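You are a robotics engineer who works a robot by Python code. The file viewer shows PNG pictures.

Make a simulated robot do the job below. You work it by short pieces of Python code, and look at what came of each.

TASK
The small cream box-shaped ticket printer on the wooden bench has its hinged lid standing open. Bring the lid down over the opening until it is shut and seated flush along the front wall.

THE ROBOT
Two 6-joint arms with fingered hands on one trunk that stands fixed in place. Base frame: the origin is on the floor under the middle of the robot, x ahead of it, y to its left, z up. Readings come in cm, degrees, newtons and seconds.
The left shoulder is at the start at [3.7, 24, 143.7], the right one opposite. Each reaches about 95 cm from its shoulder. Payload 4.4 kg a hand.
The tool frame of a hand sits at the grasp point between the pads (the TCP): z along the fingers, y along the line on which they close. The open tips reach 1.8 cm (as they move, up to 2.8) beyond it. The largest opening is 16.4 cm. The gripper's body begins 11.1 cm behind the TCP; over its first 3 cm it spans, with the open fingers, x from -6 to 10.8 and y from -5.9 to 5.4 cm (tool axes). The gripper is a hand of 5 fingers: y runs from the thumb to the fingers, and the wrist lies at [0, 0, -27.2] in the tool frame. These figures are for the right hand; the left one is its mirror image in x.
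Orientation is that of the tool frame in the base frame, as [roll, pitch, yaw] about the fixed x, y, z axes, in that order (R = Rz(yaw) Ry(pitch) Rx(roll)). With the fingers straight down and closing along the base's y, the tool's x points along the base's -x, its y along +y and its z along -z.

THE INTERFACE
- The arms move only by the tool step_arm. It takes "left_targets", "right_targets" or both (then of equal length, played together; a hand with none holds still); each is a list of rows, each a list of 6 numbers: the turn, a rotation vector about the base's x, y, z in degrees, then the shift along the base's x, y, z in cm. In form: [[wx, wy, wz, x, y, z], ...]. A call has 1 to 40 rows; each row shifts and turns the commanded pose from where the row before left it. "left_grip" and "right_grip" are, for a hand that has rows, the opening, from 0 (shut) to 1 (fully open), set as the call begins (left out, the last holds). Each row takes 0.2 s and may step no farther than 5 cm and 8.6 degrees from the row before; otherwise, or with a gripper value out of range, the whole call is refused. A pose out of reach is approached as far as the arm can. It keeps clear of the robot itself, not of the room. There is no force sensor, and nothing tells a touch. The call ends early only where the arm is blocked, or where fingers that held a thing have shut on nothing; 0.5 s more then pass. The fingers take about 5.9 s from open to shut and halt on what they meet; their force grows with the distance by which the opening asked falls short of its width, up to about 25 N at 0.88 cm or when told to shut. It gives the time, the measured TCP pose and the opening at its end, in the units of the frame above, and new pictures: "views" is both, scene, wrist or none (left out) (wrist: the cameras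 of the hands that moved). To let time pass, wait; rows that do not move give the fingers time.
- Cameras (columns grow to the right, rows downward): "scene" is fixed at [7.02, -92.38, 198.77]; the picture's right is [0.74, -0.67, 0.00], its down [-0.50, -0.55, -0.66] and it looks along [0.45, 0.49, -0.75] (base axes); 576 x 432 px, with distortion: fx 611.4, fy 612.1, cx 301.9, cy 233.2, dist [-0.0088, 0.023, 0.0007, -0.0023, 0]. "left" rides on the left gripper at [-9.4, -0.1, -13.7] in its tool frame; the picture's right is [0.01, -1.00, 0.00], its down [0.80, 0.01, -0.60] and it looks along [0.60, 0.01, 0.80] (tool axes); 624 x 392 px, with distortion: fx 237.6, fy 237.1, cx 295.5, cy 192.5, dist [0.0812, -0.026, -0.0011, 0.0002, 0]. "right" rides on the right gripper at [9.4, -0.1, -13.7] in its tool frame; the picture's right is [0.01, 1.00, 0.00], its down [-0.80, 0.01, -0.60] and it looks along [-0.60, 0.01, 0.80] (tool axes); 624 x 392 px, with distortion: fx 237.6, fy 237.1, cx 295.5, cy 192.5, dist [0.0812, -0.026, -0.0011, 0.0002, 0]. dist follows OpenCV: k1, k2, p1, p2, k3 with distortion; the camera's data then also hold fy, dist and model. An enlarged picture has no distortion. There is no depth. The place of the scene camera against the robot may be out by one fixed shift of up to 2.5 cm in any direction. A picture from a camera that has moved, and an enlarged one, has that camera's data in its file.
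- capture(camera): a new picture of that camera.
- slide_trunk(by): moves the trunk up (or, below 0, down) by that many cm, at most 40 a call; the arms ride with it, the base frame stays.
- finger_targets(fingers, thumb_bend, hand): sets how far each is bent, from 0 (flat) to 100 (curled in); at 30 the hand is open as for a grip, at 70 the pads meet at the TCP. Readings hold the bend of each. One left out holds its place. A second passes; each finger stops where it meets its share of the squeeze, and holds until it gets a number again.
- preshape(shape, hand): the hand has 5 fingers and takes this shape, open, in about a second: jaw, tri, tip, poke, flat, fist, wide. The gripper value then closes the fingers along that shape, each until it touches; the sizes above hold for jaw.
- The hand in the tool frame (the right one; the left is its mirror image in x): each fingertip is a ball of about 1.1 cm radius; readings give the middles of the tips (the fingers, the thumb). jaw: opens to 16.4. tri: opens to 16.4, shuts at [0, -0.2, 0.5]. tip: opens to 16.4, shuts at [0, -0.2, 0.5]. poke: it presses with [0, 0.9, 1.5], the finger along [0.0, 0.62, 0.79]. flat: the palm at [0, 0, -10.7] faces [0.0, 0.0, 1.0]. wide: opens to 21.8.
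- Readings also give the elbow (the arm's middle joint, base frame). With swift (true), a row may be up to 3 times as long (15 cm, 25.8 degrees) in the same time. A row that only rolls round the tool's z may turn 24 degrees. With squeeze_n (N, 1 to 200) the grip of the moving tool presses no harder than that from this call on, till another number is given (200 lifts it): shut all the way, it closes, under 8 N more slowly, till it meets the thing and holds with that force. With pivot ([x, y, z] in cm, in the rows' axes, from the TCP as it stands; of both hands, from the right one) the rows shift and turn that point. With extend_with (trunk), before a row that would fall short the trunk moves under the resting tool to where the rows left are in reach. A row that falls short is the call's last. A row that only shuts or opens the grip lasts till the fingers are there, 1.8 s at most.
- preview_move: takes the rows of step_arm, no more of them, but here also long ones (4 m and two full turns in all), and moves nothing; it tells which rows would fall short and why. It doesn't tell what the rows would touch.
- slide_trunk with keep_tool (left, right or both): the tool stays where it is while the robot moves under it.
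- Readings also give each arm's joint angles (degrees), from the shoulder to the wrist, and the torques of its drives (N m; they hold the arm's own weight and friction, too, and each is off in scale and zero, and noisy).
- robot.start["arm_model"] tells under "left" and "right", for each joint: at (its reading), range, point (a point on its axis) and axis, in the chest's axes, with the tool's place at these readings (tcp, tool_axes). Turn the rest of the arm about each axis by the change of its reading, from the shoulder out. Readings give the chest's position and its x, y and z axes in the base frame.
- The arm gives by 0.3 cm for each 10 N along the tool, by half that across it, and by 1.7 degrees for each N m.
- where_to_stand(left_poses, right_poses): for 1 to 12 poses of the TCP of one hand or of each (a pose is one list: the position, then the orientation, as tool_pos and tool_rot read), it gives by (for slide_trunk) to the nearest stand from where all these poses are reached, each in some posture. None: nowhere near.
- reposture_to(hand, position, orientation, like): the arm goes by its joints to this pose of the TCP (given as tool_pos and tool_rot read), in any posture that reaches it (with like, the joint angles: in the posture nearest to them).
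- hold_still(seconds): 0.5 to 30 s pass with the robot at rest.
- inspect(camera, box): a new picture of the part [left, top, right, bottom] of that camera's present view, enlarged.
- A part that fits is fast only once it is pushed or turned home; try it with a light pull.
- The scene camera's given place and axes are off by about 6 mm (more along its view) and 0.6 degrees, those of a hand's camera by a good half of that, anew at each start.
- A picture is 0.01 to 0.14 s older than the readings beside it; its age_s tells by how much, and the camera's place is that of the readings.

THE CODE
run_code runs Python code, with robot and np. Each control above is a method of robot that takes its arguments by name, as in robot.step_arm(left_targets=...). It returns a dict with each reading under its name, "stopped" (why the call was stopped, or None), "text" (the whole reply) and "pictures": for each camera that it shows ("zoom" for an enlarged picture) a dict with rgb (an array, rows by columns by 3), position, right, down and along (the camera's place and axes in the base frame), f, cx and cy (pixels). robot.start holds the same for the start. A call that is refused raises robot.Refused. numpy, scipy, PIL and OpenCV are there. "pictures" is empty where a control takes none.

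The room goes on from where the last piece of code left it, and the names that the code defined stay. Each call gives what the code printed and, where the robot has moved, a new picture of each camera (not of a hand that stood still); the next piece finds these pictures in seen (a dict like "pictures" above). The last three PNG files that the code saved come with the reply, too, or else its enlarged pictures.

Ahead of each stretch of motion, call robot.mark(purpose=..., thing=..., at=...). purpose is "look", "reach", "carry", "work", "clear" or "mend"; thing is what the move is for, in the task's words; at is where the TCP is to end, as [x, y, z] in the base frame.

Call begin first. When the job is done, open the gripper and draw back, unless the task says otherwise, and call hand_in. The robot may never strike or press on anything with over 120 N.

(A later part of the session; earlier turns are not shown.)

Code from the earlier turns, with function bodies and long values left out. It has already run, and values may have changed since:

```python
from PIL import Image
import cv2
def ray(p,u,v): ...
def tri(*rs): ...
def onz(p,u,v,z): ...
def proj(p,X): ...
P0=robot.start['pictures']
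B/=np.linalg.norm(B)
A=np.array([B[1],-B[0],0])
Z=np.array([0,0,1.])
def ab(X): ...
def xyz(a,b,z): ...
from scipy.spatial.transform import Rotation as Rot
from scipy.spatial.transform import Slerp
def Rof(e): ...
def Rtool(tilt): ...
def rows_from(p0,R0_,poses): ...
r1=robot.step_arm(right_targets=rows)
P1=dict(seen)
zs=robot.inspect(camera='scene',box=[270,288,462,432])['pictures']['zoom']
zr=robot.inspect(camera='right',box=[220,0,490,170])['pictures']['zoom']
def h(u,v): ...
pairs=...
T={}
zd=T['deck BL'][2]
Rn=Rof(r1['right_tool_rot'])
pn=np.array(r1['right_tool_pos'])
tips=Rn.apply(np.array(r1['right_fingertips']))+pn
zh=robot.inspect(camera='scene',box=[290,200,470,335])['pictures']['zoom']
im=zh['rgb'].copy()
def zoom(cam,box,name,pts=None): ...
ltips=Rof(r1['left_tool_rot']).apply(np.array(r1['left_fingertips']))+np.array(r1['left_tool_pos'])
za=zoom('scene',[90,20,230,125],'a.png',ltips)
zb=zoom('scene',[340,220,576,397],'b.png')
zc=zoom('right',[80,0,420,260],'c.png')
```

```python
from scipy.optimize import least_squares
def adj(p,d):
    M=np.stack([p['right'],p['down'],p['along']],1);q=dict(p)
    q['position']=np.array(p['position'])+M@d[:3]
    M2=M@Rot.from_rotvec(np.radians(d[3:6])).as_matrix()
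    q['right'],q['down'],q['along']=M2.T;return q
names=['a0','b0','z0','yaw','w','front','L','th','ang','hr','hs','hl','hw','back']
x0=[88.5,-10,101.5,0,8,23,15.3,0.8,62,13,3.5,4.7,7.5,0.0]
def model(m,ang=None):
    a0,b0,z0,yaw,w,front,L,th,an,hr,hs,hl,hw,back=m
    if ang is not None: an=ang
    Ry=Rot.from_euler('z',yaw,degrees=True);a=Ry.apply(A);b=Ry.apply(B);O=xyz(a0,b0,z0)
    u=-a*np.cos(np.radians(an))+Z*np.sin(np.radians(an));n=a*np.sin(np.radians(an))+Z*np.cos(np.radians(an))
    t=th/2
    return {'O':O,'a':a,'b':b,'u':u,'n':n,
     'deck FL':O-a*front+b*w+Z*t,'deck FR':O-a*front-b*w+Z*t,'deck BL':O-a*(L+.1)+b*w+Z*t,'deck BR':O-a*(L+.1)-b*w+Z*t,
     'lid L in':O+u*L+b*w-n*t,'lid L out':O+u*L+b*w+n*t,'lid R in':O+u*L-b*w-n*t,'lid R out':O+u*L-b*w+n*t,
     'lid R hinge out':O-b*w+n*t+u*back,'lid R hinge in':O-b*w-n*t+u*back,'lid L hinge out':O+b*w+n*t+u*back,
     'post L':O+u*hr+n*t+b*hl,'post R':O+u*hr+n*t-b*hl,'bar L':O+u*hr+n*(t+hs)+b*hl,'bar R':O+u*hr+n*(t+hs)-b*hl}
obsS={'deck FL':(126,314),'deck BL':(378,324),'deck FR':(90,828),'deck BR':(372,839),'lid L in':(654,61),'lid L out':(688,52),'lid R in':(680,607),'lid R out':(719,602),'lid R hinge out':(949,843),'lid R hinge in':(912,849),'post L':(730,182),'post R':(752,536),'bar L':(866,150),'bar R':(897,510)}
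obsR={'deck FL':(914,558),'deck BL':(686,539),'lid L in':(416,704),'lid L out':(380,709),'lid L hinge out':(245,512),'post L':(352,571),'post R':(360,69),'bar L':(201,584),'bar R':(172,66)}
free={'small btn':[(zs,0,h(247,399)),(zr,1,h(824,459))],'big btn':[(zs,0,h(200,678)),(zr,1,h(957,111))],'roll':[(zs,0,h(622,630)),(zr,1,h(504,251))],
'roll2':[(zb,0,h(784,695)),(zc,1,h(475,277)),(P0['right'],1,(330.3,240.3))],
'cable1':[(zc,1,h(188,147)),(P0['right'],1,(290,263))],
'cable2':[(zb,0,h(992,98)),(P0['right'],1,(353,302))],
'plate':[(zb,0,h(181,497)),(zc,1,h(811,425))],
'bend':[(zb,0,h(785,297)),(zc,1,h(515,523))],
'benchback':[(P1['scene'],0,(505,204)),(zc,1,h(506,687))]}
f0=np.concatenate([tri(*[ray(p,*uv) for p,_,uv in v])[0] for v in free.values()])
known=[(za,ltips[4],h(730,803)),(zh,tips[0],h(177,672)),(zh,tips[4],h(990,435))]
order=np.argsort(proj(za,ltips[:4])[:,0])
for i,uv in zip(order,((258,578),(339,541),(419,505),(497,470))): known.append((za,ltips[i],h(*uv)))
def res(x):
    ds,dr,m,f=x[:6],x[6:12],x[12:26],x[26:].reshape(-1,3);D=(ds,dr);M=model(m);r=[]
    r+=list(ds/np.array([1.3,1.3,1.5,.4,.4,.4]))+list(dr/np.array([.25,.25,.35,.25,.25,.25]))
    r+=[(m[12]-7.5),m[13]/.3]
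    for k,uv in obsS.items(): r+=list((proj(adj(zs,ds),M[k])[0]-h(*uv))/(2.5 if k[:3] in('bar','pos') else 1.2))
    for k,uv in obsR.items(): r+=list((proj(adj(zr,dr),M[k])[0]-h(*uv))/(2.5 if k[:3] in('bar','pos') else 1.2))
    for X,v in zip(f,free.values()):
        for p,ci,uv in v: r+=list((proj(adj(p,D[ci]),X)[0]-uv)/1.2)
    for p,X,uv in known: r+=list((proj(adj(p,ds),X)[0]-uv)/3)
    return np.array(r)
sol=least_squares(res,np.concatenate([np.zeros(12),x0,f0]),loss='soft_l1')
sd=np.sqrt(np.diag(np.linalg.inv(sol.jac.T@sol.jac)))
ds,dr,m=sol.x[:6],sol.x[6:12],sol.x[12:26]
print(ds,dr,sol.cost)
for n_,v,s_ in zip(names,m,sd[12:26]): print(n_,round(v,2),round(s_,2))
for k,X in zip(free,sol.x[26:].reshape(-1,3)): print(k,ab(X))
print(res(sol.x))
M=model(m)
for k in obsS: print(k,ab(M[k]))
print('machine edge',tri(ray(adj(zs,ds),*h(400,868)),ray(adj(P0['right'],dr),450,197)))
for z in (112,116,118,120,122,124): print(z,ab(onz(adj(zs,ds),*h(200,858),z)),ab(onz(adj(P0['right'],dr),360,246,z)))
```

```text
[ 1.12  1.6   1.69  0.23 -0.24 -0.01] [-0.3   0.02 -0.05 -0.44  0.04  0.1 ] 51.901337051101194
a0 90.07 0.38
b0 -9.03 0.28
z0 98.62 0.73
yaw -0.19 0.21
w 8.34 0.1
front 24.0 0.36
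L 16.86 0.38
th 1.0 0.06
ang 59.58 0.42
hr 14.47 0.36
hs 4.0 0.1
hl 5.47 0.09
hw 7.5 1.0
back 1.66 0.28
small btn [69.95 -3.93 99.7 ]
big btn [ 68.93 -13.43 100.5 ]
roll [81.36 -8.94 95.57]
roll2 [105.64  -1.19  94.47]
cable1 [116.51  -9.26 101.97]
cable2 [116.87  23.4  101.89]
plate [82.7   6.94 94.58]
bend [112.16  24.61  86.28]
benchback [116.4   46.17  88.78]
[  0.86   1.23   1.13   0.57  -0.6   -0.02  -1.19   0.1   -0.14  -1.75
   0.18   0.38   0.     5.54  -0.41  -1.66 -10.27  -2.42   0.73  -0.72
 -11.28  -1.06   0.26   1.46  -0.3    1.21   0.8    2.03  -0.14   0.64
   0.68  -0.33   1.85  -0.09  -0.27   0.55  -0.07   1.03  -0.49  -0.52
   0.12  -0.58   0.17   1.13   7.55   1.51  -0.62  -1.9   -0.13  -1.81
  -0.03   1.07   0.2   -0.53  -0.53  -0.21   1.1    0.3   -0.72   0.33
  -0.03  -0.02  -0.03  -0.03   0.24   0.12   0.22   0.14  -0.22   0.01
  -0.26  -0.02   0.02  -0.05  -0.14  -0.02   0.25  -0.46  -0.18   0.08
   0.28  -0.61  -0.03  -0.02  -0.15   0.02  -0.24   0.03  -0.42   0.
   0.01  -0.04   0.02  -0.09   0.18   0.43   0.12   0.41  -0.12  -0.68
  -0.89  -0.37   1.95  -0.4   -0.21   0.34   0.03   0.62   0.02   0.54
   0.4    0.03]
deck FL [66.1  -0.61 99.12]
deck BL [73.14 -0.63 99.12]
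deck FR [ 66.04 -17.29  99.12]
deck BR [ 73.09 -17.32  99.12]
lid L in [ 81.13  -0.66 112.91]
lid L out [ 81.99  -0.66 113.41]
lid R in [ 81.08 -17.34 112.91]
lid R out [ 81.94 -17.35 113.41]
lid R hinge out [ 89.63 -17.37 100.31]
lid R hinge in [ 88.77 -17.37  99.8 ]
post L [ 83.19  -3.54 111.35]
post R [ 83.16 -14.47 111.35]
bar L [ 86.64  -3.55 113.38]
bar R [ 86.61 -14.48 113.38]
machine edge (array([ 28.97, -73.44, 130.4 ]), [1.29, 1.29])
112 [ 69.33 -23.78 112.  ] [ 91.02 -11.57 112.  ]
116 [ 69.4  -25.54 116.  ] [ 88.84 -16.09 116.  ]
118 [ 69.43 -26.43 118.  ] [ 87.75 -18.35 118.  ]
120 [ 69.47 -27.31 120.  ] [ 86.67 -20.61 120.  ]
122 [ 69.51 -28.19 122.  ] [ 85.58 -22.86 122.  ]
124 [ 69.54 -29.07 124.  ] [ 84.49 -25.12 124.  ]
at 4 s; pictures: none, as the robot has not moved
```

```python
zd_=zoom('scene',[370,360,466,432],'a.png')
names=['a0','b0','z0','yaw','w','front','L','th','ang','hr','hs','hl','hw','back','hn','dz']
def model(m,ang=None):
    a0,b0,z0,yaw,w,front,L,th,an,hr,hs,hl,hw,back,hn,dz=m
    if ang is not None: an=ang
    Ry=Rot.from_euler('z',yaw,degrees=True);a=Ry.apply(A);b=Ry.apply(B);O=xyz(a0,b0,z0)
    u=-a*np.cos(np.radians(an))+Z*np.sin(np.radians(an));n=a*np.sin(np.radians(an))+Z*np.cos(np.radians(an))
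    t=hn;ti=hn-th
    return {'O':O,'a':a,'b':b,'u':u,'n':n,'hinge L':O+b*hw,'hinge R':O-b*hw,'bar':O+u*hr+n*(t+hs),
     'deck FL':O-a*front+b*w+Z*(t+dz),'deck FR':O-a*front-b*w+Z*(t+dz),'deck BL':O-a*(L+.1)+b*w+Z*(t+dz),'deck BR':O-a*(L+.1)-b*w+Z*(t+dz),
     'lid L in':O+u*L+b*w+n*ti,'lid L out':O+u*L+b*w+n*t,'lid R in':O+u*L-b*w+n*ti,'lid R out':O+u*L-b*w+n*t,
     'lid R hinge out':O-b*w+n*t+u*back,'lid R hinge in':O-b*w+n*ti+u*back,'lid L hinge out':O+b*w+n*t+u*back,
     'post L':O+u*hr+n*t+b*hl,'post R':O+u*hr+n*t-b*hl,'bar L':O+u*hr+n*(t+hs)+b*hl,'bar R':O+u*hr+n*(t+hs)-b*hl}
obsS['hinge R']=(955,812);obsR['hinge L']=(241,490)
def res(x):
    ds,dr,m,f=x[:6],x[6:12],x[12:28],x[28:].reshape(-1,3);D=(ds,dr);M=model(m);r=[]
    r+=list(ds/np.array([1.3,1.3,1.5,.4,.4,.4]))+list(dr/np.array([.25,.25,.35,.25,.25,.25]))
    r+=[m[13]/.6,(m[14]-.5)/.6,m[15]/.3]
    for k,uv in obsS.items(): r+=list((proj(adj(zs,ds),M[k])[0]-h(*uv))/(2.5 if k[:3] in('bar','pos','hin') else 1.2))
    for k,uv in obsR.items(): r+=list((proj(adj(zr,dr),M[k])[0]-h(*uv))/(2.5 if k[:3] in('bar','pos','hin') else 1.2))
    for X,v in zip(f,free.values()):
        for p,ci,uv in v: r+=list((proj(adj(p,D[ci]),X)[0]-uv)/1.2)
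    for p,X,uv in known: r+=list((proj(adj(p,ds),X)[0]-uv)/3)
    return np.array(r)
x0=[89.5,-9,99.5,0,8.3,23.5,15.8,1,60,13.5,4,5.4,7.5,0.3,0.3,0]
sol=least_squares(res,np.concatenate([np.zeros(12),x0,f0]),loss='soft_l1')
sd=np.sqrt(np.diag(np.linalg.inv(sol.jac.T@sol.jac)))
ds,dr,m=sol.x[:6],sol.x[6:12],sol.x[12:28]
print(ds,dr,sol.cost)
for n_,v,s_ in zip(names,m,sd[12:28]): print(n_,round(v,2),round(s_,2))
for k,X in zip(free,sol.x[28:].reshape(-1,3)): print(k,ab(X))
print(res(sol.x))
M=model(m)
for k in obsS: print(k,ab(M[k]))
print(ab(M['bar']),ab(model(m,0)['bar']))
```

```text
[ 0.57  0.7   0.34 -0.22  0.03  0.08] [-0.31  0.13  0.03 -0.09 -0.16  0.18] 10.206402643210803
a0 90.29 0.26
b0 -9.01 0.27
z0 99.11 0.58
yaw -0.48 0.18
w 8.45 0.08
front 24.36 0.27
L 16.31 0.21
th 1.06 0.05
ang 60.25 0.36
hr 13.76 0.23
hs 4.03 0.09
hl 5.54 0.08
hw 7.52 0.18
back 0.35 0.2
hn -0.13 0.11
dz -0.98 0.22
small btn [69.94 -3.73 98.78]
big btn [ 68.85 -13.42  99.69]
roll [81.57 -8.94 94.68]
roll2 [106.37  -1.15  93.6 ]
cable1 [116.94  -9.46 101.68]
cable2 [118.26  24.58 100.32]
plate [83.    7.24 93.6 ]
bend [113.14  25.05  85.11]
benchback [117.49  46.91  87.65]
[ 0.44  0.54  0.22 -0.55  0.07  0.19 -1.25  0.53  0.09 -0.36 -0.65  0.7
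  0.59 -1.04 -3.27 -0.33 -0.08 -0.18 -0.23  0.79 -0.26 -0.35  0.08 -0.06
  0.04  0.06 -0.21 -0.07  0.37 -0.27 -0.98 -0.19  0.13  0.36  0.31 -0.03
  0.29  0.02  0.67 -0.33 -0.38  0.07 -0.53 -0.15  0.7   0.39  0.2  -1.03
 -0.27  0.02 -0.27 -0.32 -0.2   0.57  0.33  0.06 -0.25 -0.53 -0.07  0.97
  0.32 -0.64  0.3  -0.24 -0.96  0.2   0.13  0.2   0.17  0.59  0.26  0.51
  0.31 -0.06  0.   -0.07 -0.01 -0.11 -0.06 -0.13  0.05 -0.42 -0.2   0.04
 -0.02 -0.06  0.12 -0.1  -0.06 -0.63  0.07 -0.15  0.02 -0.26 -0.    0.01
 -0.08  0.04 -0.16  0.17  0.4   0.12  0.38 -0.   -0.77 -0.07 -0.15  0.41
  0.3  -0.07  0.12  0.05  0.36 -0.09  0.24  0.18 -0.3 ]
deck FL [66.   -0.36 98.01]
deck BL [73.96 -0.42 98.01]
deck FR [ 65.86 -17.26  98.01]
deck BR [ 73.82 -17.33  98.01]
lid L in [ 81.25  -0.48 112.69]
lid L out [ 82.16  -0.49 113.21]
lid R in [ 81.1  -17.39 112.69]
lid R out [ 82.02 -17.4  113.21]
lid R hinge out [ 89.94 -17.46  99.36]
lid R hinge in [ 89.02 -17.46  98.83]
post L [ 83.41  -3.42 111.  ]
post R [ 83.31 -14.49 111.  ]
bar L [ 86.91  -3.45 113.  ]
bar R [ 86.81 -14.52 113.  ]
hinge R [ 90.23 -16.53  99.11]
[ 86.86  -8.98 113.  ] [ 76.54  -8.9  103.02]
at 4 s; pictures: a.png
```

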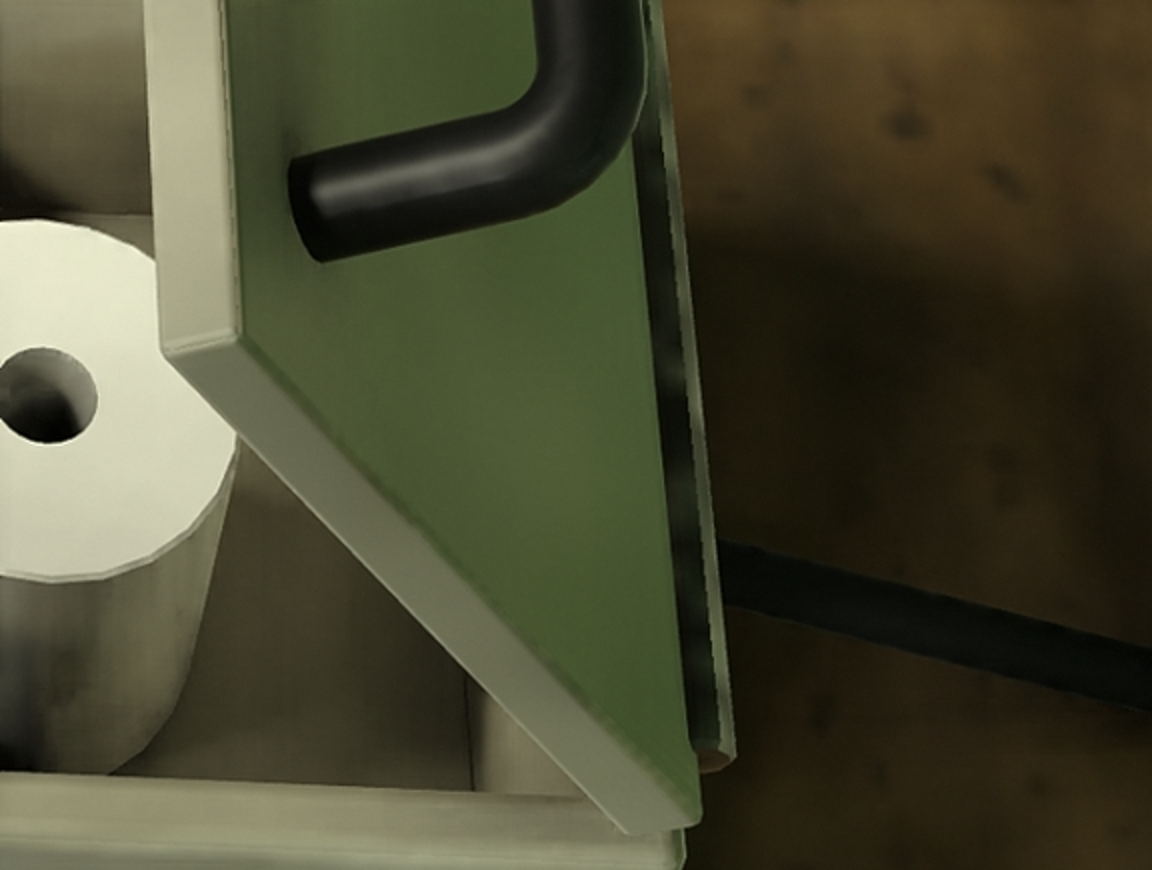

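```python
def line(p0,R0_,p1,R1_,n):
    sl=Slerp([0,1],Rot.concatenate([R0_,R1_]));out=[]
    for i in range(1,n+1):
        t=i/n;s=t*t*(3-2*t)*0.6+0.4*t
        out.append((np.array(p0)+(np.array(p1)-np.array(p0))*s,sl(s)))
    return out
for t0 in (5,0,-4,-8):
    Rg=Rtool(t0);g=M['bar']
    pre=g-Rg.apply([0,0,5])
    poses=line(pn,Rn,pre,Rg,8)+line(pre,Rg,g,Rg,4)
    for i in range(1,13):
        poses.append((model(m,m[8]*(1-i/12))['bar'],Rtool(t0+(20-t0)*i/12)))
    print(t0,robot.preview_move(right_targets=rows_from(pn,Rn,poses))['text'])
```

```text
5 every row is in reach
right fingertips at the last pose, as now bent (base frame): [[39.0, -57.1, 99.1], [41.0, -55.1, 99.1], [43.0, -53.1, 99.1], [45.0, -51.0, 99.1], [54.6, -66.4, 105.8]]
0 every row is in reach
right fingertips at the last pose, as now bent (base frame): [[39.0, -57.1, 99.1], [41.0, -55.0, 99.1], [42.9, -53.0, 99.1], [45.0, -51.0, 99.1], [54.6, -66.4, 105.9]]
-4 right hand would fall short: row 8 (row 8: the arm is stretched; short by 0.8 cm and 1.0 degrees; another posture of the arm reaches the last pose; with extend_with the robot looks for a place from which the rows are in reach)
right fingertips at the last pose, as now bent (base frame): [[39.0, -57.1, 99.1], [41.0, -55.0, 99.1], [42.9, -53.0, 99.1], [45.0, -51.0, 99.1], [54.6, -66.4, 105.8]]
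-8 right hand would fall short: row 7, 8 (row 7: the arm is stretched; short by 1.4 cm and 2.0 degrees; another posture of the arm reaches the last pose; with extend_with the robot looks for a place from which the rows are in reach)
right fingertips at the last pose, as now bent (base frame): [[39.0, -57.1, 99.1], [41.0, -55.0, 99.1], [43.0, -53.0, 99.1], [45.0, -51.0, 99.1], [54.6, -66.4, 105.9]]
at 4 s; pictures: scene
```

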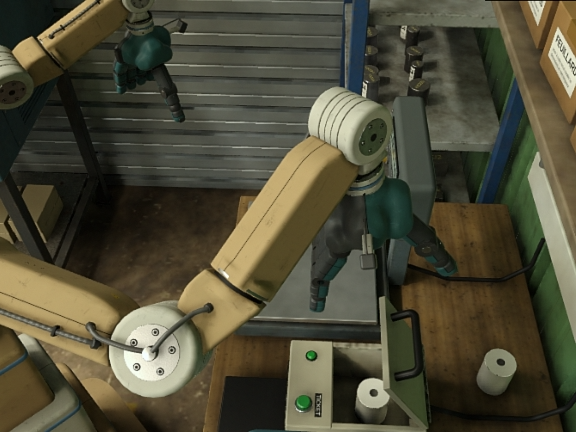

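```python
Rg=Rtool(3);g=M['bar'];pre=g-Rg.apply([0,0,5.5])
robot.mark(purpose='reach',thing='handle of the printer lid',at=[float(x) for x in pre])
r=robot.preshape(shape='tri',hand='right')
print(r['right_fingertips'],r['right_bend'])
r2=robot.step_arm(right_targets=rows_from(pn,Rn,line(pn,Rn,pre,Rg,18)),right_grip=0.21)
print(r2['text'])
```

```text
[[4.24, 9.28, 0.66], [1.37, 9.4, 0.69], [-1.43, 9.23, 0.68], [-4.24, 9.31, 0.74], [-0.01, -9.61, 0.42]] [30.0, 30.0]
time: 8.7
left_tool_pos: [65.17, 24.09, 106.07]
left_tool_rot: [179.8, -0.2, 180.0]
left_grip_width: 16.38
left_shape: jaw
left_bend: [30.0, 30.0]
left_fingertips: [[-4.32, 9.25, 0.55], [-1.4, 9.3, 0.64], [1.46, 9.33, 0.67], [4.37, 9.3, 0.58], [0.02, -9.71, 0.3]]
left_joint angles: [51.4, 14.5, 0.0, 62.1, 16.7, -111.6, 98.5]
left_joint torques: [24.51, 4.46, 1.59, 13.94, -0.3, -0.57, 0.48]
left_elbow: [33.58, 28.29, 124.41]
right_tool_pos: [55.04, -67.29, 118.32]
right_tool_rot: [-177.0, 0.4, -134.3]
right_grip_width: 3.5
right_shape: tri
right_bend: [62.0, 61.0]
right_fingertips: [[4.29, 2.79, 0.57], [1.33, 2.82, 0.61], [-1.4, 2.75, 0.61], [-4.29, 2.78, 0.55], [-0.03, -3.19, 0.29]]
right_joint angles: [48.9, 60.3, 0.0, 47.4, -137.2, 107.4, 20.5]
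right_joint torques: [19.88, 18.79, 0.12, 6.38, -0.1, 0.04, 0.04]
right_elbow: [25.21, -51.66, 136.73]
right joints allow a turn about the tool's z of: [150.0, -190.0]
trunk travel left (down, up): [-68.1, 6.1]
chest position: [1.03, -0.55, 142.73]
chest axes: [[1.0, 0.0, -0.0084], [0.0, 1.0, 0.0027], [0.0084, -0.0027, 1.0]]
at 9 s; pictures: scene, right
```

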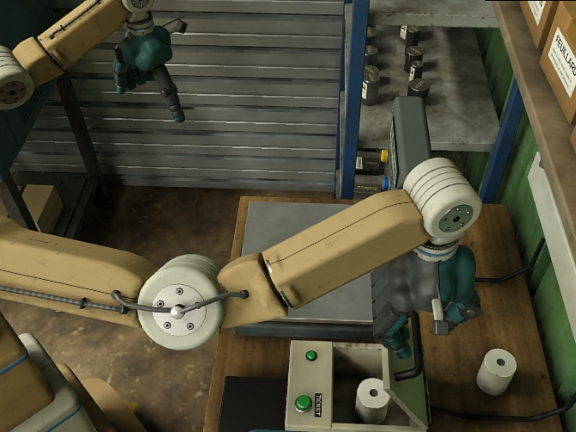

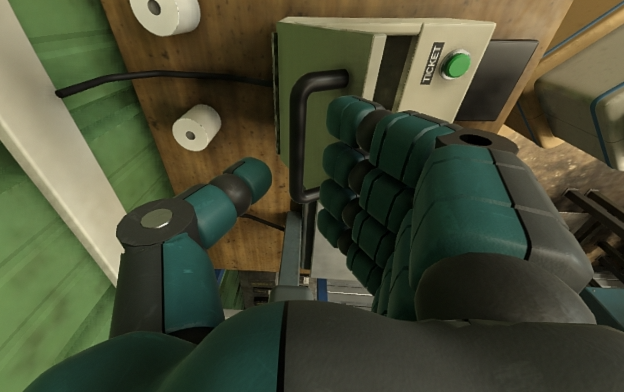

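```python
P2=dict(seen)
R2=Rof(r2['right_tool_rot']);p2=np.array(r2['right_tool_pos'])
tips2=R2.apply(np.array(r2['right_fingertips']))+p2
print([ab(t) for t in tips2])
def zoom2(cam,box,name,pts=None):
    z=robot.inspect(camera=cam,box=box)['pictures']['zoom']
    im=np.array(Image.fromarray(z['rgb']).resize((z['rgb'].shape[1]*2,z['rgb'].shape[0]*2),Image.BICUBIC))
    if pts is not None:
        for u,v in proj(adj(z,ds if cam=='scene' else dr),np.array(pts)): cv2.circle(im,(int(round(2*u+.5)),int(round(2*v+.5))),3,(255,0,0),-1)
    Image.fromarray(im).save(name);return z
pts=[M[k] for k in obsS]+list(tips2)
z2r=zoom2('right',[160,0,540,250],'a.png',pts)
z2s=zoom2('scene',[340,260,500,400],'b.png',pts)
```

```text
[array([ 83.68, -13.72, 117.57]), array([ 83.64, -10.76, 117.55]), array([ 83.7 ,  -8.03, 117.58]), array([ 83.66,  -5.15, 117.66]), array([ 89.62,  -9.39, 118.2 ])]
at 9 s; pictures: a.png, b.png
```

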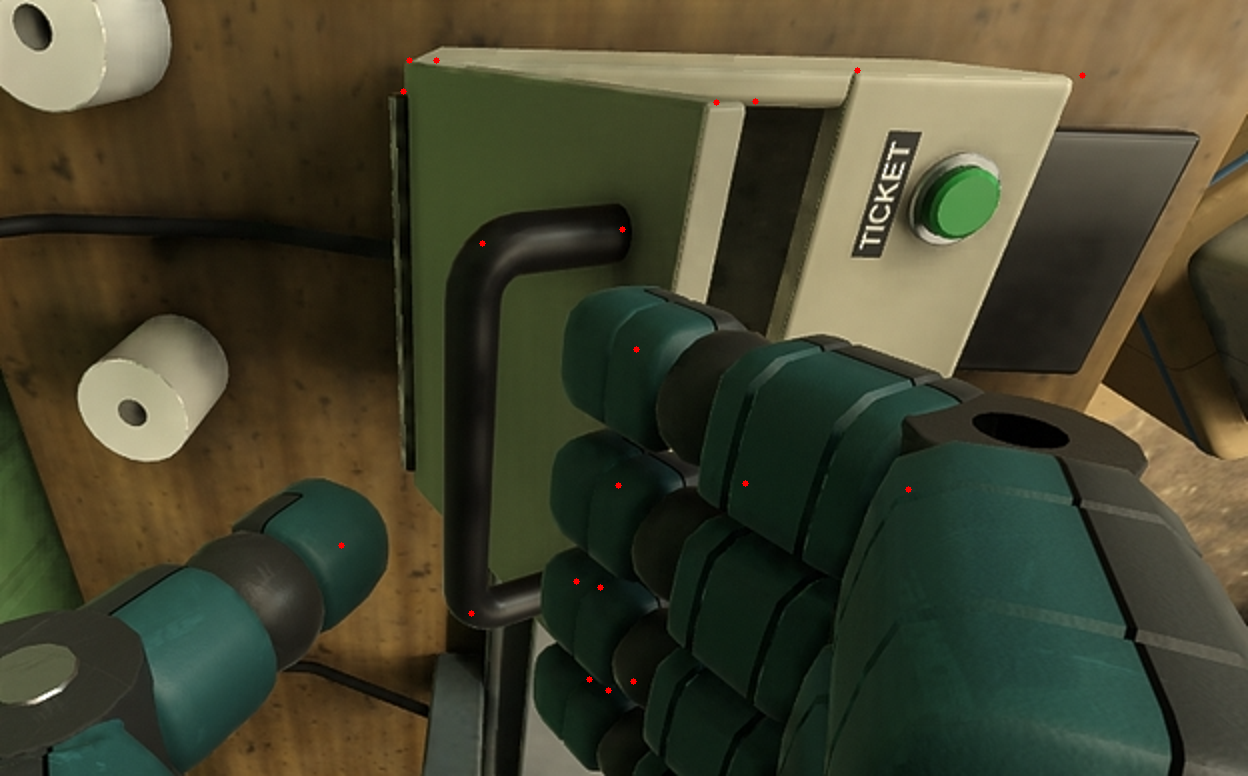

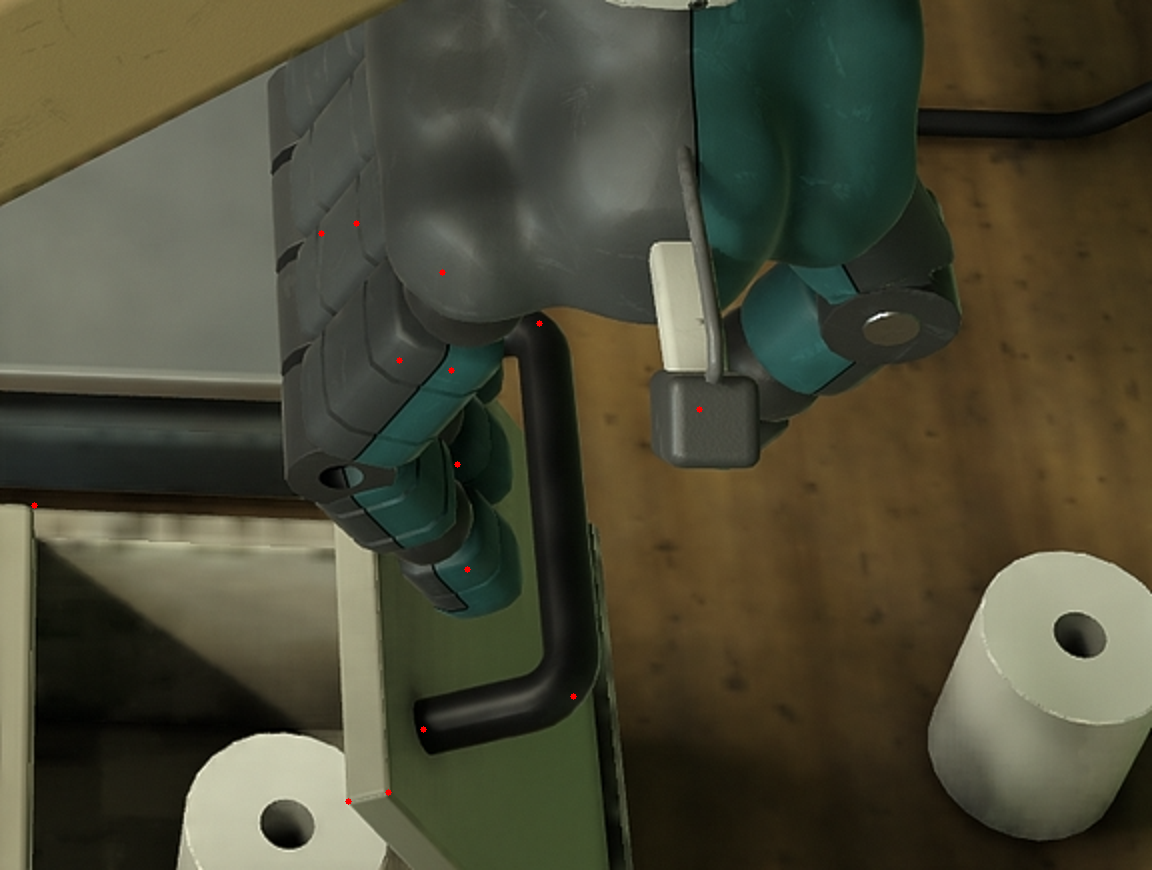

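```python
obsR2={'deck FR':(1074,76),'deck BR':(855,72),'lid R in':(746,102),'lid R out':(707,102),'lid R hinge out':(408,62),'post R':(620,231),'bar R':(476,246),'bar L':(466,612),'hinge R':(399,96),'hinge L':(411,470),'lid L hinge out':(415,487)}
free['big btn'].append((z2r,1,h(964,202)));free['roll2'].append((z2r,1,h(132,412)))
known.append((z2s,tips2[0],h(473,571)))
def res(x):
    ds,dr,m,f=x[:6],x[6:12],x[12:28],x[28:].reshape(-1,3);D=(ds,dr);M=model(m);r=[]
    r+=list(ds/np.array([1.3,1.3,1.5,.4,.4,.4]))+list(dr/np.array([.25,.25,.35,.25,.25,.25]))
    r+=[m[13]/.6,(m[14])/.6,(m[15]+.8)/.5]
    for ob,cam,d in ((obsS,zs,ds),(obsR,zr,dr),(obsR2,z2r,dr)):
        c_=adj(cam,d)
        for k,uv in ob.items(): r+=list((proj(c_,M[k])[0]-h(*uv))/(2.5 if k[:3] in('bar','pos','hin') else 1.2))
    for X,v in zip(f,free.values()):
        for p,ci,uv in v: r+=list((proj(adj(p,D[ci]),X)[0]-uv)/1.2)
    for p,X,uv in known: r+=list((proj(adj(p,ds),X)[0]-uv)/3)
    return np.array(r)
sol=least_squares(res,sol.x,loss='soft_l1')
sd=np.sqrt(np.diag(np.linalg.inv(sol.jac.T@sol.jac)))
ds,dr,m=sol.x[:6],sol.x[6:12],sol.x[12:28]
print(ds,dr,sol.cost)
for n_,v,s_ in zip(names,m,sd[12:28]): print(n_,round(v,2),round(s_,2))
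for k,X in zip(free,sol.x[28:].reshape(-1,3)): print(k,ab(X))
M=model(m)
for k in obsS: print(k,ab(M[k]))
print(ab(M['bar']),ab(model(m,0)['bar']))
c_=adj(z2r,dr);X=M['bar']-B*2.5
print('bar dia',proj(c_,X)*2,26/c_['f']*((X-c_['position'])@c_['along']))
print('cmd',ab(pre),'meas',ab(p2),np.degrees((R2*Rg.inv()).as_rotvec()))
```

```text
[ 0.49  0.78  0.41 -0.17  0.06  0.02] [-0.22  0.17  0.41 -0.1  -0.23  0.11] 15.610636340084962
a0 90.38 0.16
b0 -8.67 0.2
z0 98.52 0.29
yaw -0.47 0.15
w 8.5 0.04
front 24.47 0.15
L 16.38 0.13
th 1.07 0.04
ang 60.13 0.34
hr 13.86 0.17
hs 4.07 0.08
hl 5.57 0.05
hw 7.54 0.13
back 0.41 0.19
hn -0.08 0.09
dz -1.05 0.18
small btn [69.94 -3.42 98.31]
big btn [ 68.84 -13.09  99.  ]
roll [81.62 -8.65 94.21]
roll2 [106.52  -0.83  93.2 ]
cable1 [117.16  -9.17 101.28]
cable2 [118.47  25.05  99.89]
plate [83.05  7.58 93.16]
bend [113.3   25.45  84.71]
benchback [117.68  47.42  87.24]
deck FL [65.99  0.03 97.39]
deck BL [73.97 -0.03 97.39]
deck FR [ 65.85 -16.97  97.39]
deck BR [ 73.83 -17.03  97.39]
lid L in [ 81.3   -0.09 112.16]
lid L out [ 82.22  -0.1  112.69]
lid R in [ 81.16 -17.09 112.16]
lid R out [ 82.08 -17.1  112.69]
lid R hinge out [ 90.04 -17.16  98.84]
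lid R hinge in [ 89.12 -17.16  98.3 ]
post L [ 83.46  -3.04 110.5 ]
post R [ 83.37 -14.18 110.5 ]
bar L [ 86.99  -3.06 112.53]
bar R [ 86.9  -14.21 112.53]
hinge R [ 90.32 -16.2   98.52]
[ 86.94  -8.64 112.53] [ 76.53  -8.55 102.51]
bar dia [[471.59 369.52]] 1.3568398120633576
cmd [ 86.57  -8.98 118.49] meas [ 86.42  -9.43 118.32] [ 0.29 -0.28  0.19]
at 9 s; pictures: none, as the robot has not moved
```

```python
PC=np.array([0,-0.2,0.8])   # where the bar is to lie in the tool frame
def Rt(t): return Rot.from_euler('z',m[3],degrees=True)*Rtool(t)
Rg=Rt(-2);g=M['bar']-Rg.apply(PC)
rows=rows_from(p2,R2,line(p2,R2,g,Rg,7))
pv=robot.preview_move(right_targets=rows)['text'];print(pv)
assert pv.startswith('every')
robot.mark(purpose='reach',thing='handle of the printer lid',at=[float(x) for x in g])
r3=robot.step_arm(right_targets=rows,right_grip=0.16)
def st(r):
    R=Rof(r['right_tool_rot']);p=np.array(r['right_tool_pos']);t=R.apply(np.array(r['right_fingertips']))+p
    print('stopped',r['stopped'],'tcp',ab(p),'pc',ab(p+R.apply(PC)),'w',r['right_grip_width'],r['right_bend'],r['right_joint angles'],r['right_joint torques']);print(r['right_fingertips']);print([ab(x) for x in t]);return p,R,t
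p3,R3,tips3=st(r3)
pts=[M[k] for k in obsS]+list(tips3)
z3r=zoom2('right',[160,0,540,300],'a.png',pts)
z3s=zoom2('scene',[340,280,500,420],'b.png',pts)
```

```text
every row is in reach
right fingertips at the last pose, as now bent (base frame): [[50.9, -67.8, 113.0], [53.0, -65.7, 112.9], [55.0, -63.8, 112.9], [57.0, -61.7, 112.9], [58.2, -69.0, 113.0]]
stopped None tcp [ 86.75  -8.55 113.9 ] pc [ 86.91  -8.54 113.09] w 2.63 [63.0, 63.0] [62.0, 55.0, 0.0, 19.4, -148.0, 99.1, 9.6] [20.28, 10.96, -0.3, 6.36, 0.17, -1.49, 0.34]
[[4.31, 2.49, 0.75], [1.42, 2.48, 0.67], [-1.4, 2.63, 0.68], [-4.36, 2.52, 0.76], [0.04, -2.67, 0.32]]
[array([ 84.23, -12.86, 113.24]), array([ 84.24,  -9.97, 113.34]), array([ 84.08,  -7.15, 113.37]), array([ 84.18,  -4.19, 113.31]), array([ 89.4 ,  -8.58, 113.44])]
at 11 s; pictures: scene, right, a.png, b.png
```

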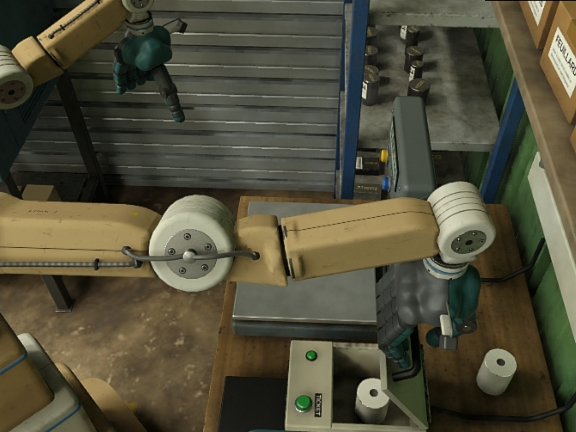

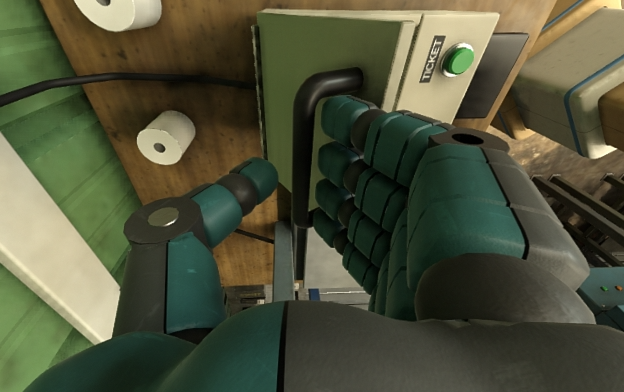

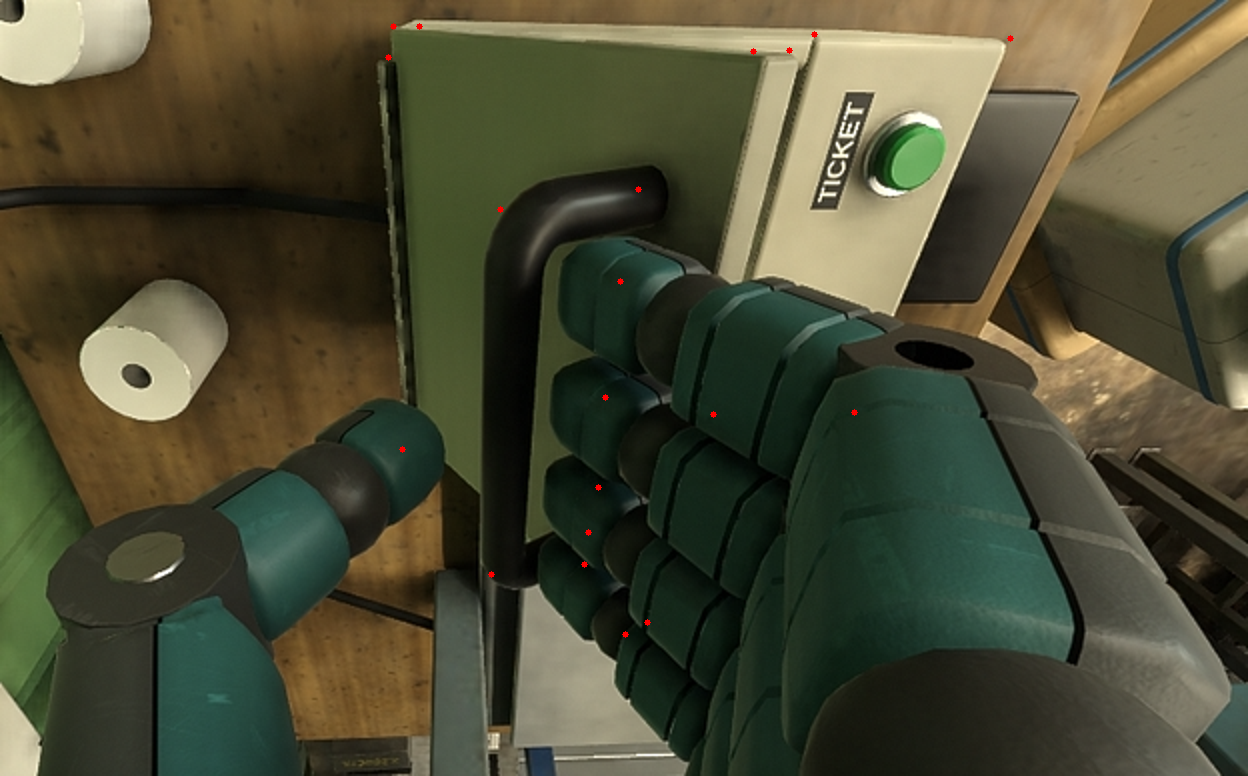

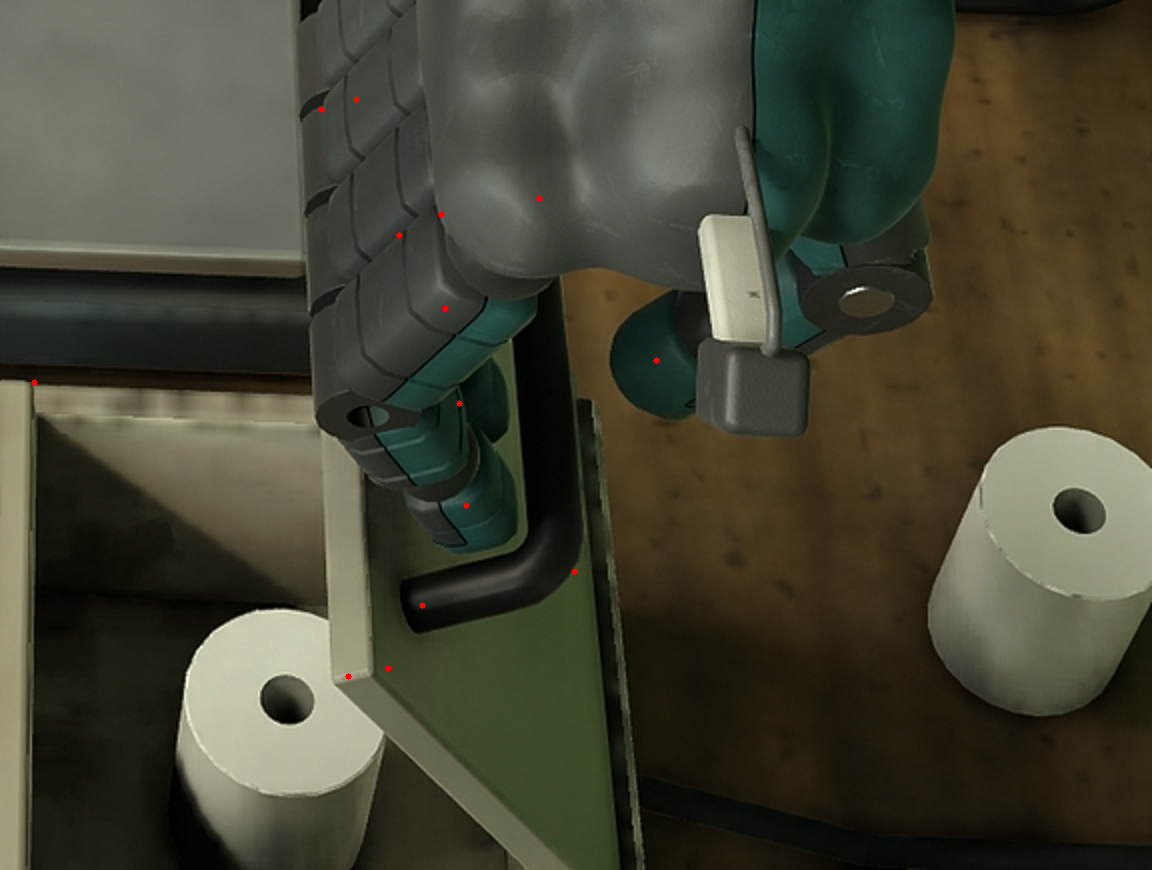

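```python
AM=robot.start['arm_model']['right']
def fk(r):
    q=np.array(r['right_joint angles'])-np.array(AM['at'])
    P=np.array(AM['point'],float);X=np.array(AM['axis'],float);t=np.array(AM['tcp'],float)
    for i in range(7):
        if np.linalg.norm(X[i])<.5: continue
        R=Rot.from_rotvec(X[i]*np.radians(q[i]))
        P[i+1:]=R.apply(P[i+1:]-P[i])+P[i] if i<6 else P[i+1:]
        if i<6: X[i+1:]=R.apply(X[i+1:])
        t=R.apply(t-P[i])+P[i]
    C=np.array(r['chest axes']);c0=np.array(r['chest position'])
    return P@C+c0,X@C,t@C+c0
def Jp(P,X,pt,upto=7):
    J=np.array([np.cross(X[i],(pt-P[i])/100) for i in range(7)]);J[upto:]=0;return J
def G(r):
    P,X,t=fk(r)
    return np.stack([Jp(P,X,P[3],3)@Z,Jp(P,X,P[5],5)@Z,Jp(P,X,t,7)@Z,Jp(P,X,P[1],1)@Z],1)
fr=[robot.start,r1,r2]
w=np.linalg.lstsq(np.vstack([G(r) for r in fr]),np.concatenate([r['right_joint torques'] for r in fr]),rcond=None)[0]
print(w)
for r in fr+[r3]: print(np.array(r['right_joint torques'])-G(r)@w, fk(r)[2]-r['right_tool_pos'])
def force(r,pt):
    P,X,t=fk(r);d=np.array(r['right_joint torques'])-G(r)@w;W=np.array([1,1,0,1.5,5,5,8.])
    J=Jp(P,X,pt);F=np.linalg.lstsq(J*W[:,None],-d*W,rcond=None)[0];return ab(F),J@F+d
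for t in tips3: print(force(r3,t))
print('rot err',ab(np.degrees((R3*Rg.inv()).as_rotvec())))
zoom2('right',[280,50,400,150],'a.png');zoom2('right',[270,170,380,260],'b.png');zoom2('scene',[375,330,435,390],'c.png');
```

```text
[ 35.49  22.3    4.25 -19.29]
[ 0.48  0.09  0.05 -0.21 -0.12  0.19  0.01] [-0.67  0.59  0.57]
[ 0.17 -0.17  0.05 -0.08 -0.11 -0.03 -0.01] [-0.76  0.54  0.69]
[-0.59  0.37  0.12  0.18 -0.08  0.11  0.04] [-0.61  0.32  0.68]
[-2.49 -4.52 -0.3  -1.08  0.15 -1.54  0.34] [-0.62  0.49  0.59]
(array([-3.62, -1.02,  8.98]), array([ 0.54, -1.53, -0.3 ,  0.18, -0.28, -0.16,  0.49]))
(array([-4.1 , -1.78,  9.43]), array([ 0.56, -1.15, -0.3 ,  0.13, -0.2 , -0.02,  0.37]))
(array([-4.29, -2.59,  9.65]), array([ 0.51, -0.79, -0.3 ,  0.08, -0.13,  0.05,  0.23]))
(array([-4.3 , -3.42,  9.63]), array([ 0.39, -0.45, -0.3 ,  0.03, -0.07,  0.04,  0.07]))
(array([-6.02, -1.7 ,  9.49]), array([ 0.66, -1.31, -0.3 ,  0.18, -0.05,  0.  ,  0.39]))
rot err [0.5  0.9  0.56]
at 11 s; pictures: a.png, b.png, c.png
```

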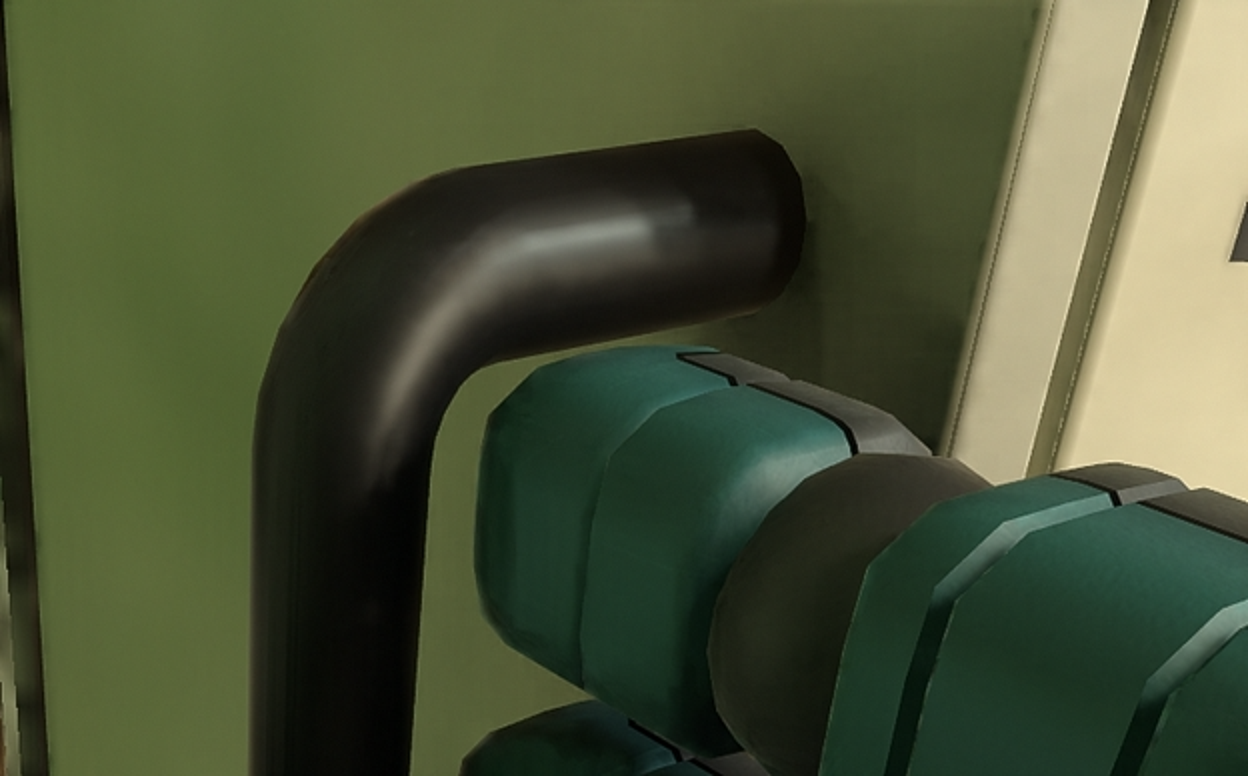

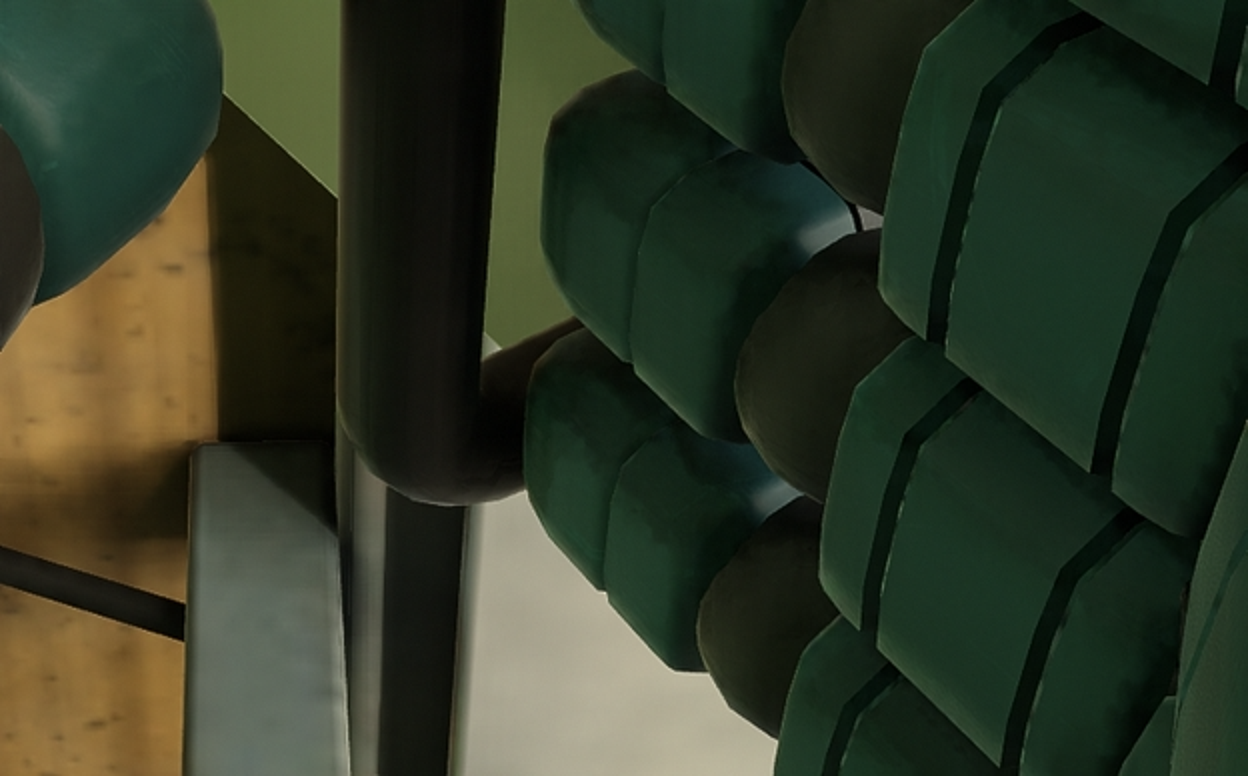

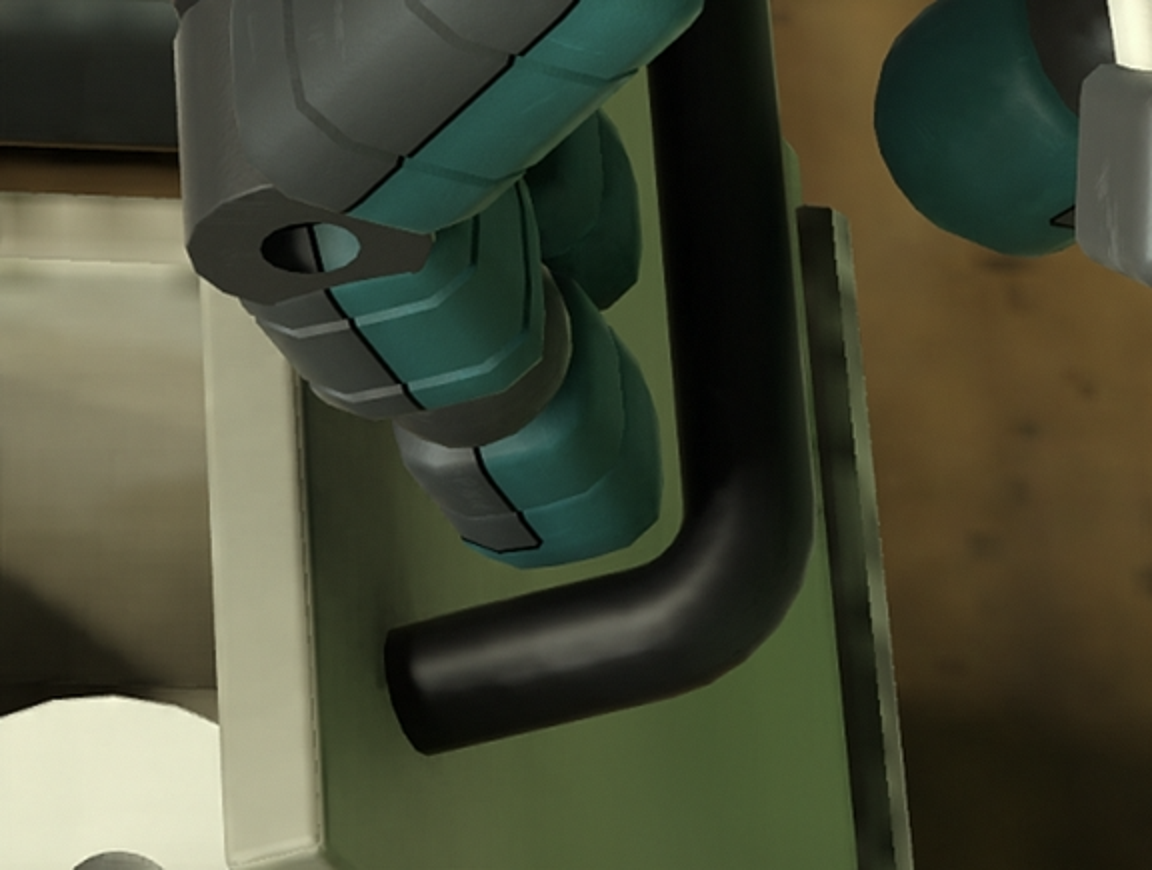

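```python
def tcp_at(an,R=Rg,db=-0.2): return model(m,an)['bar']+B*db-R.apply(PC)
angs=[58.6,58.6,58.0,56,53,49.5,46,42.5,39,35.5,32.5,30]
poses=[(tcp_at(a_)+Z*0.35*np.clip((a_-46)/12,0,1),Rg) for a_ in angs]
rest=[(tcp_at(a_),Rg) for a_ in (24,18,12,6,0,-2)]
pv=robot.preview_move(right_targets=rows_from(g,Rg,poses+rest))['text'];print(pv)
assert pv.startswith('every')
robot.mark(purpose='work',thing='hinged lid of the ticket printer',at=[float(x) for x in tcp_at(0)])
r4=robot.step_arm(right_targets=rows_from(g,Rg,poses),right_grip=0.0,squeeze_n=8)
cmd=poses[-1][0]
p4,R4,tips4=st(r4);print('cmd',ab(cmd),force(r4,p4+R4.apply(PC)))
M4=model(m,30);pts=[M4[k] for k in obsS]+list(tips4)
z4r=zoom2('right',[160,0,540,300],'a.png',pts)
z4s=zoom2('scene',[275,290,465,432],'b.png',pts)
```

```text
every row is in reach
right fingertips at the last pose, as now bent (base frame): [[43.5, -60.7, 102.3], [45.6, -58.7, 102.3], [47.6, -56.7, 102.3], [49.6, -54.6, 102.3], [50.3, -61.4, 102.5]]
stopped None tcp [ 80.22  -8.56 109.81] pc [ 80.39  -8.56 109.  ] w 0.95 [67.0, 67.0] [34.1, 58.1, 0.0, 61.2, -128.5, 107.3, 30.5] [18.93, 19.04, 0.19, 5.19, -0.01, 0.25, -0.05]
[[4.27, 1.65, 0.71], [1.38, 1.77, 0.59], [-1.33, 1.69, 0.72], [-4.3, 1.7, 0.64], [0.0, -1.89, 0.27]]
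[array([ 78.51, -12.81, 109.16]), array([ 78.42,  -9.92, 109.29]), array([ 78.51,  -7.21, 109.16]), array([ 78.53,  -4.24, 109.24]), array([ 82.1 ,  -8.57, 109.47])]
cmd [ 80.21  -8.78 109.71] (array([0.64, 0.17, 0.27]), array([ 0.77, -0.67,  0.19, -0.19, -0.07,  0.04, -0.05]))
at 13 s; pictures: scene, right, a.png, b.png
```

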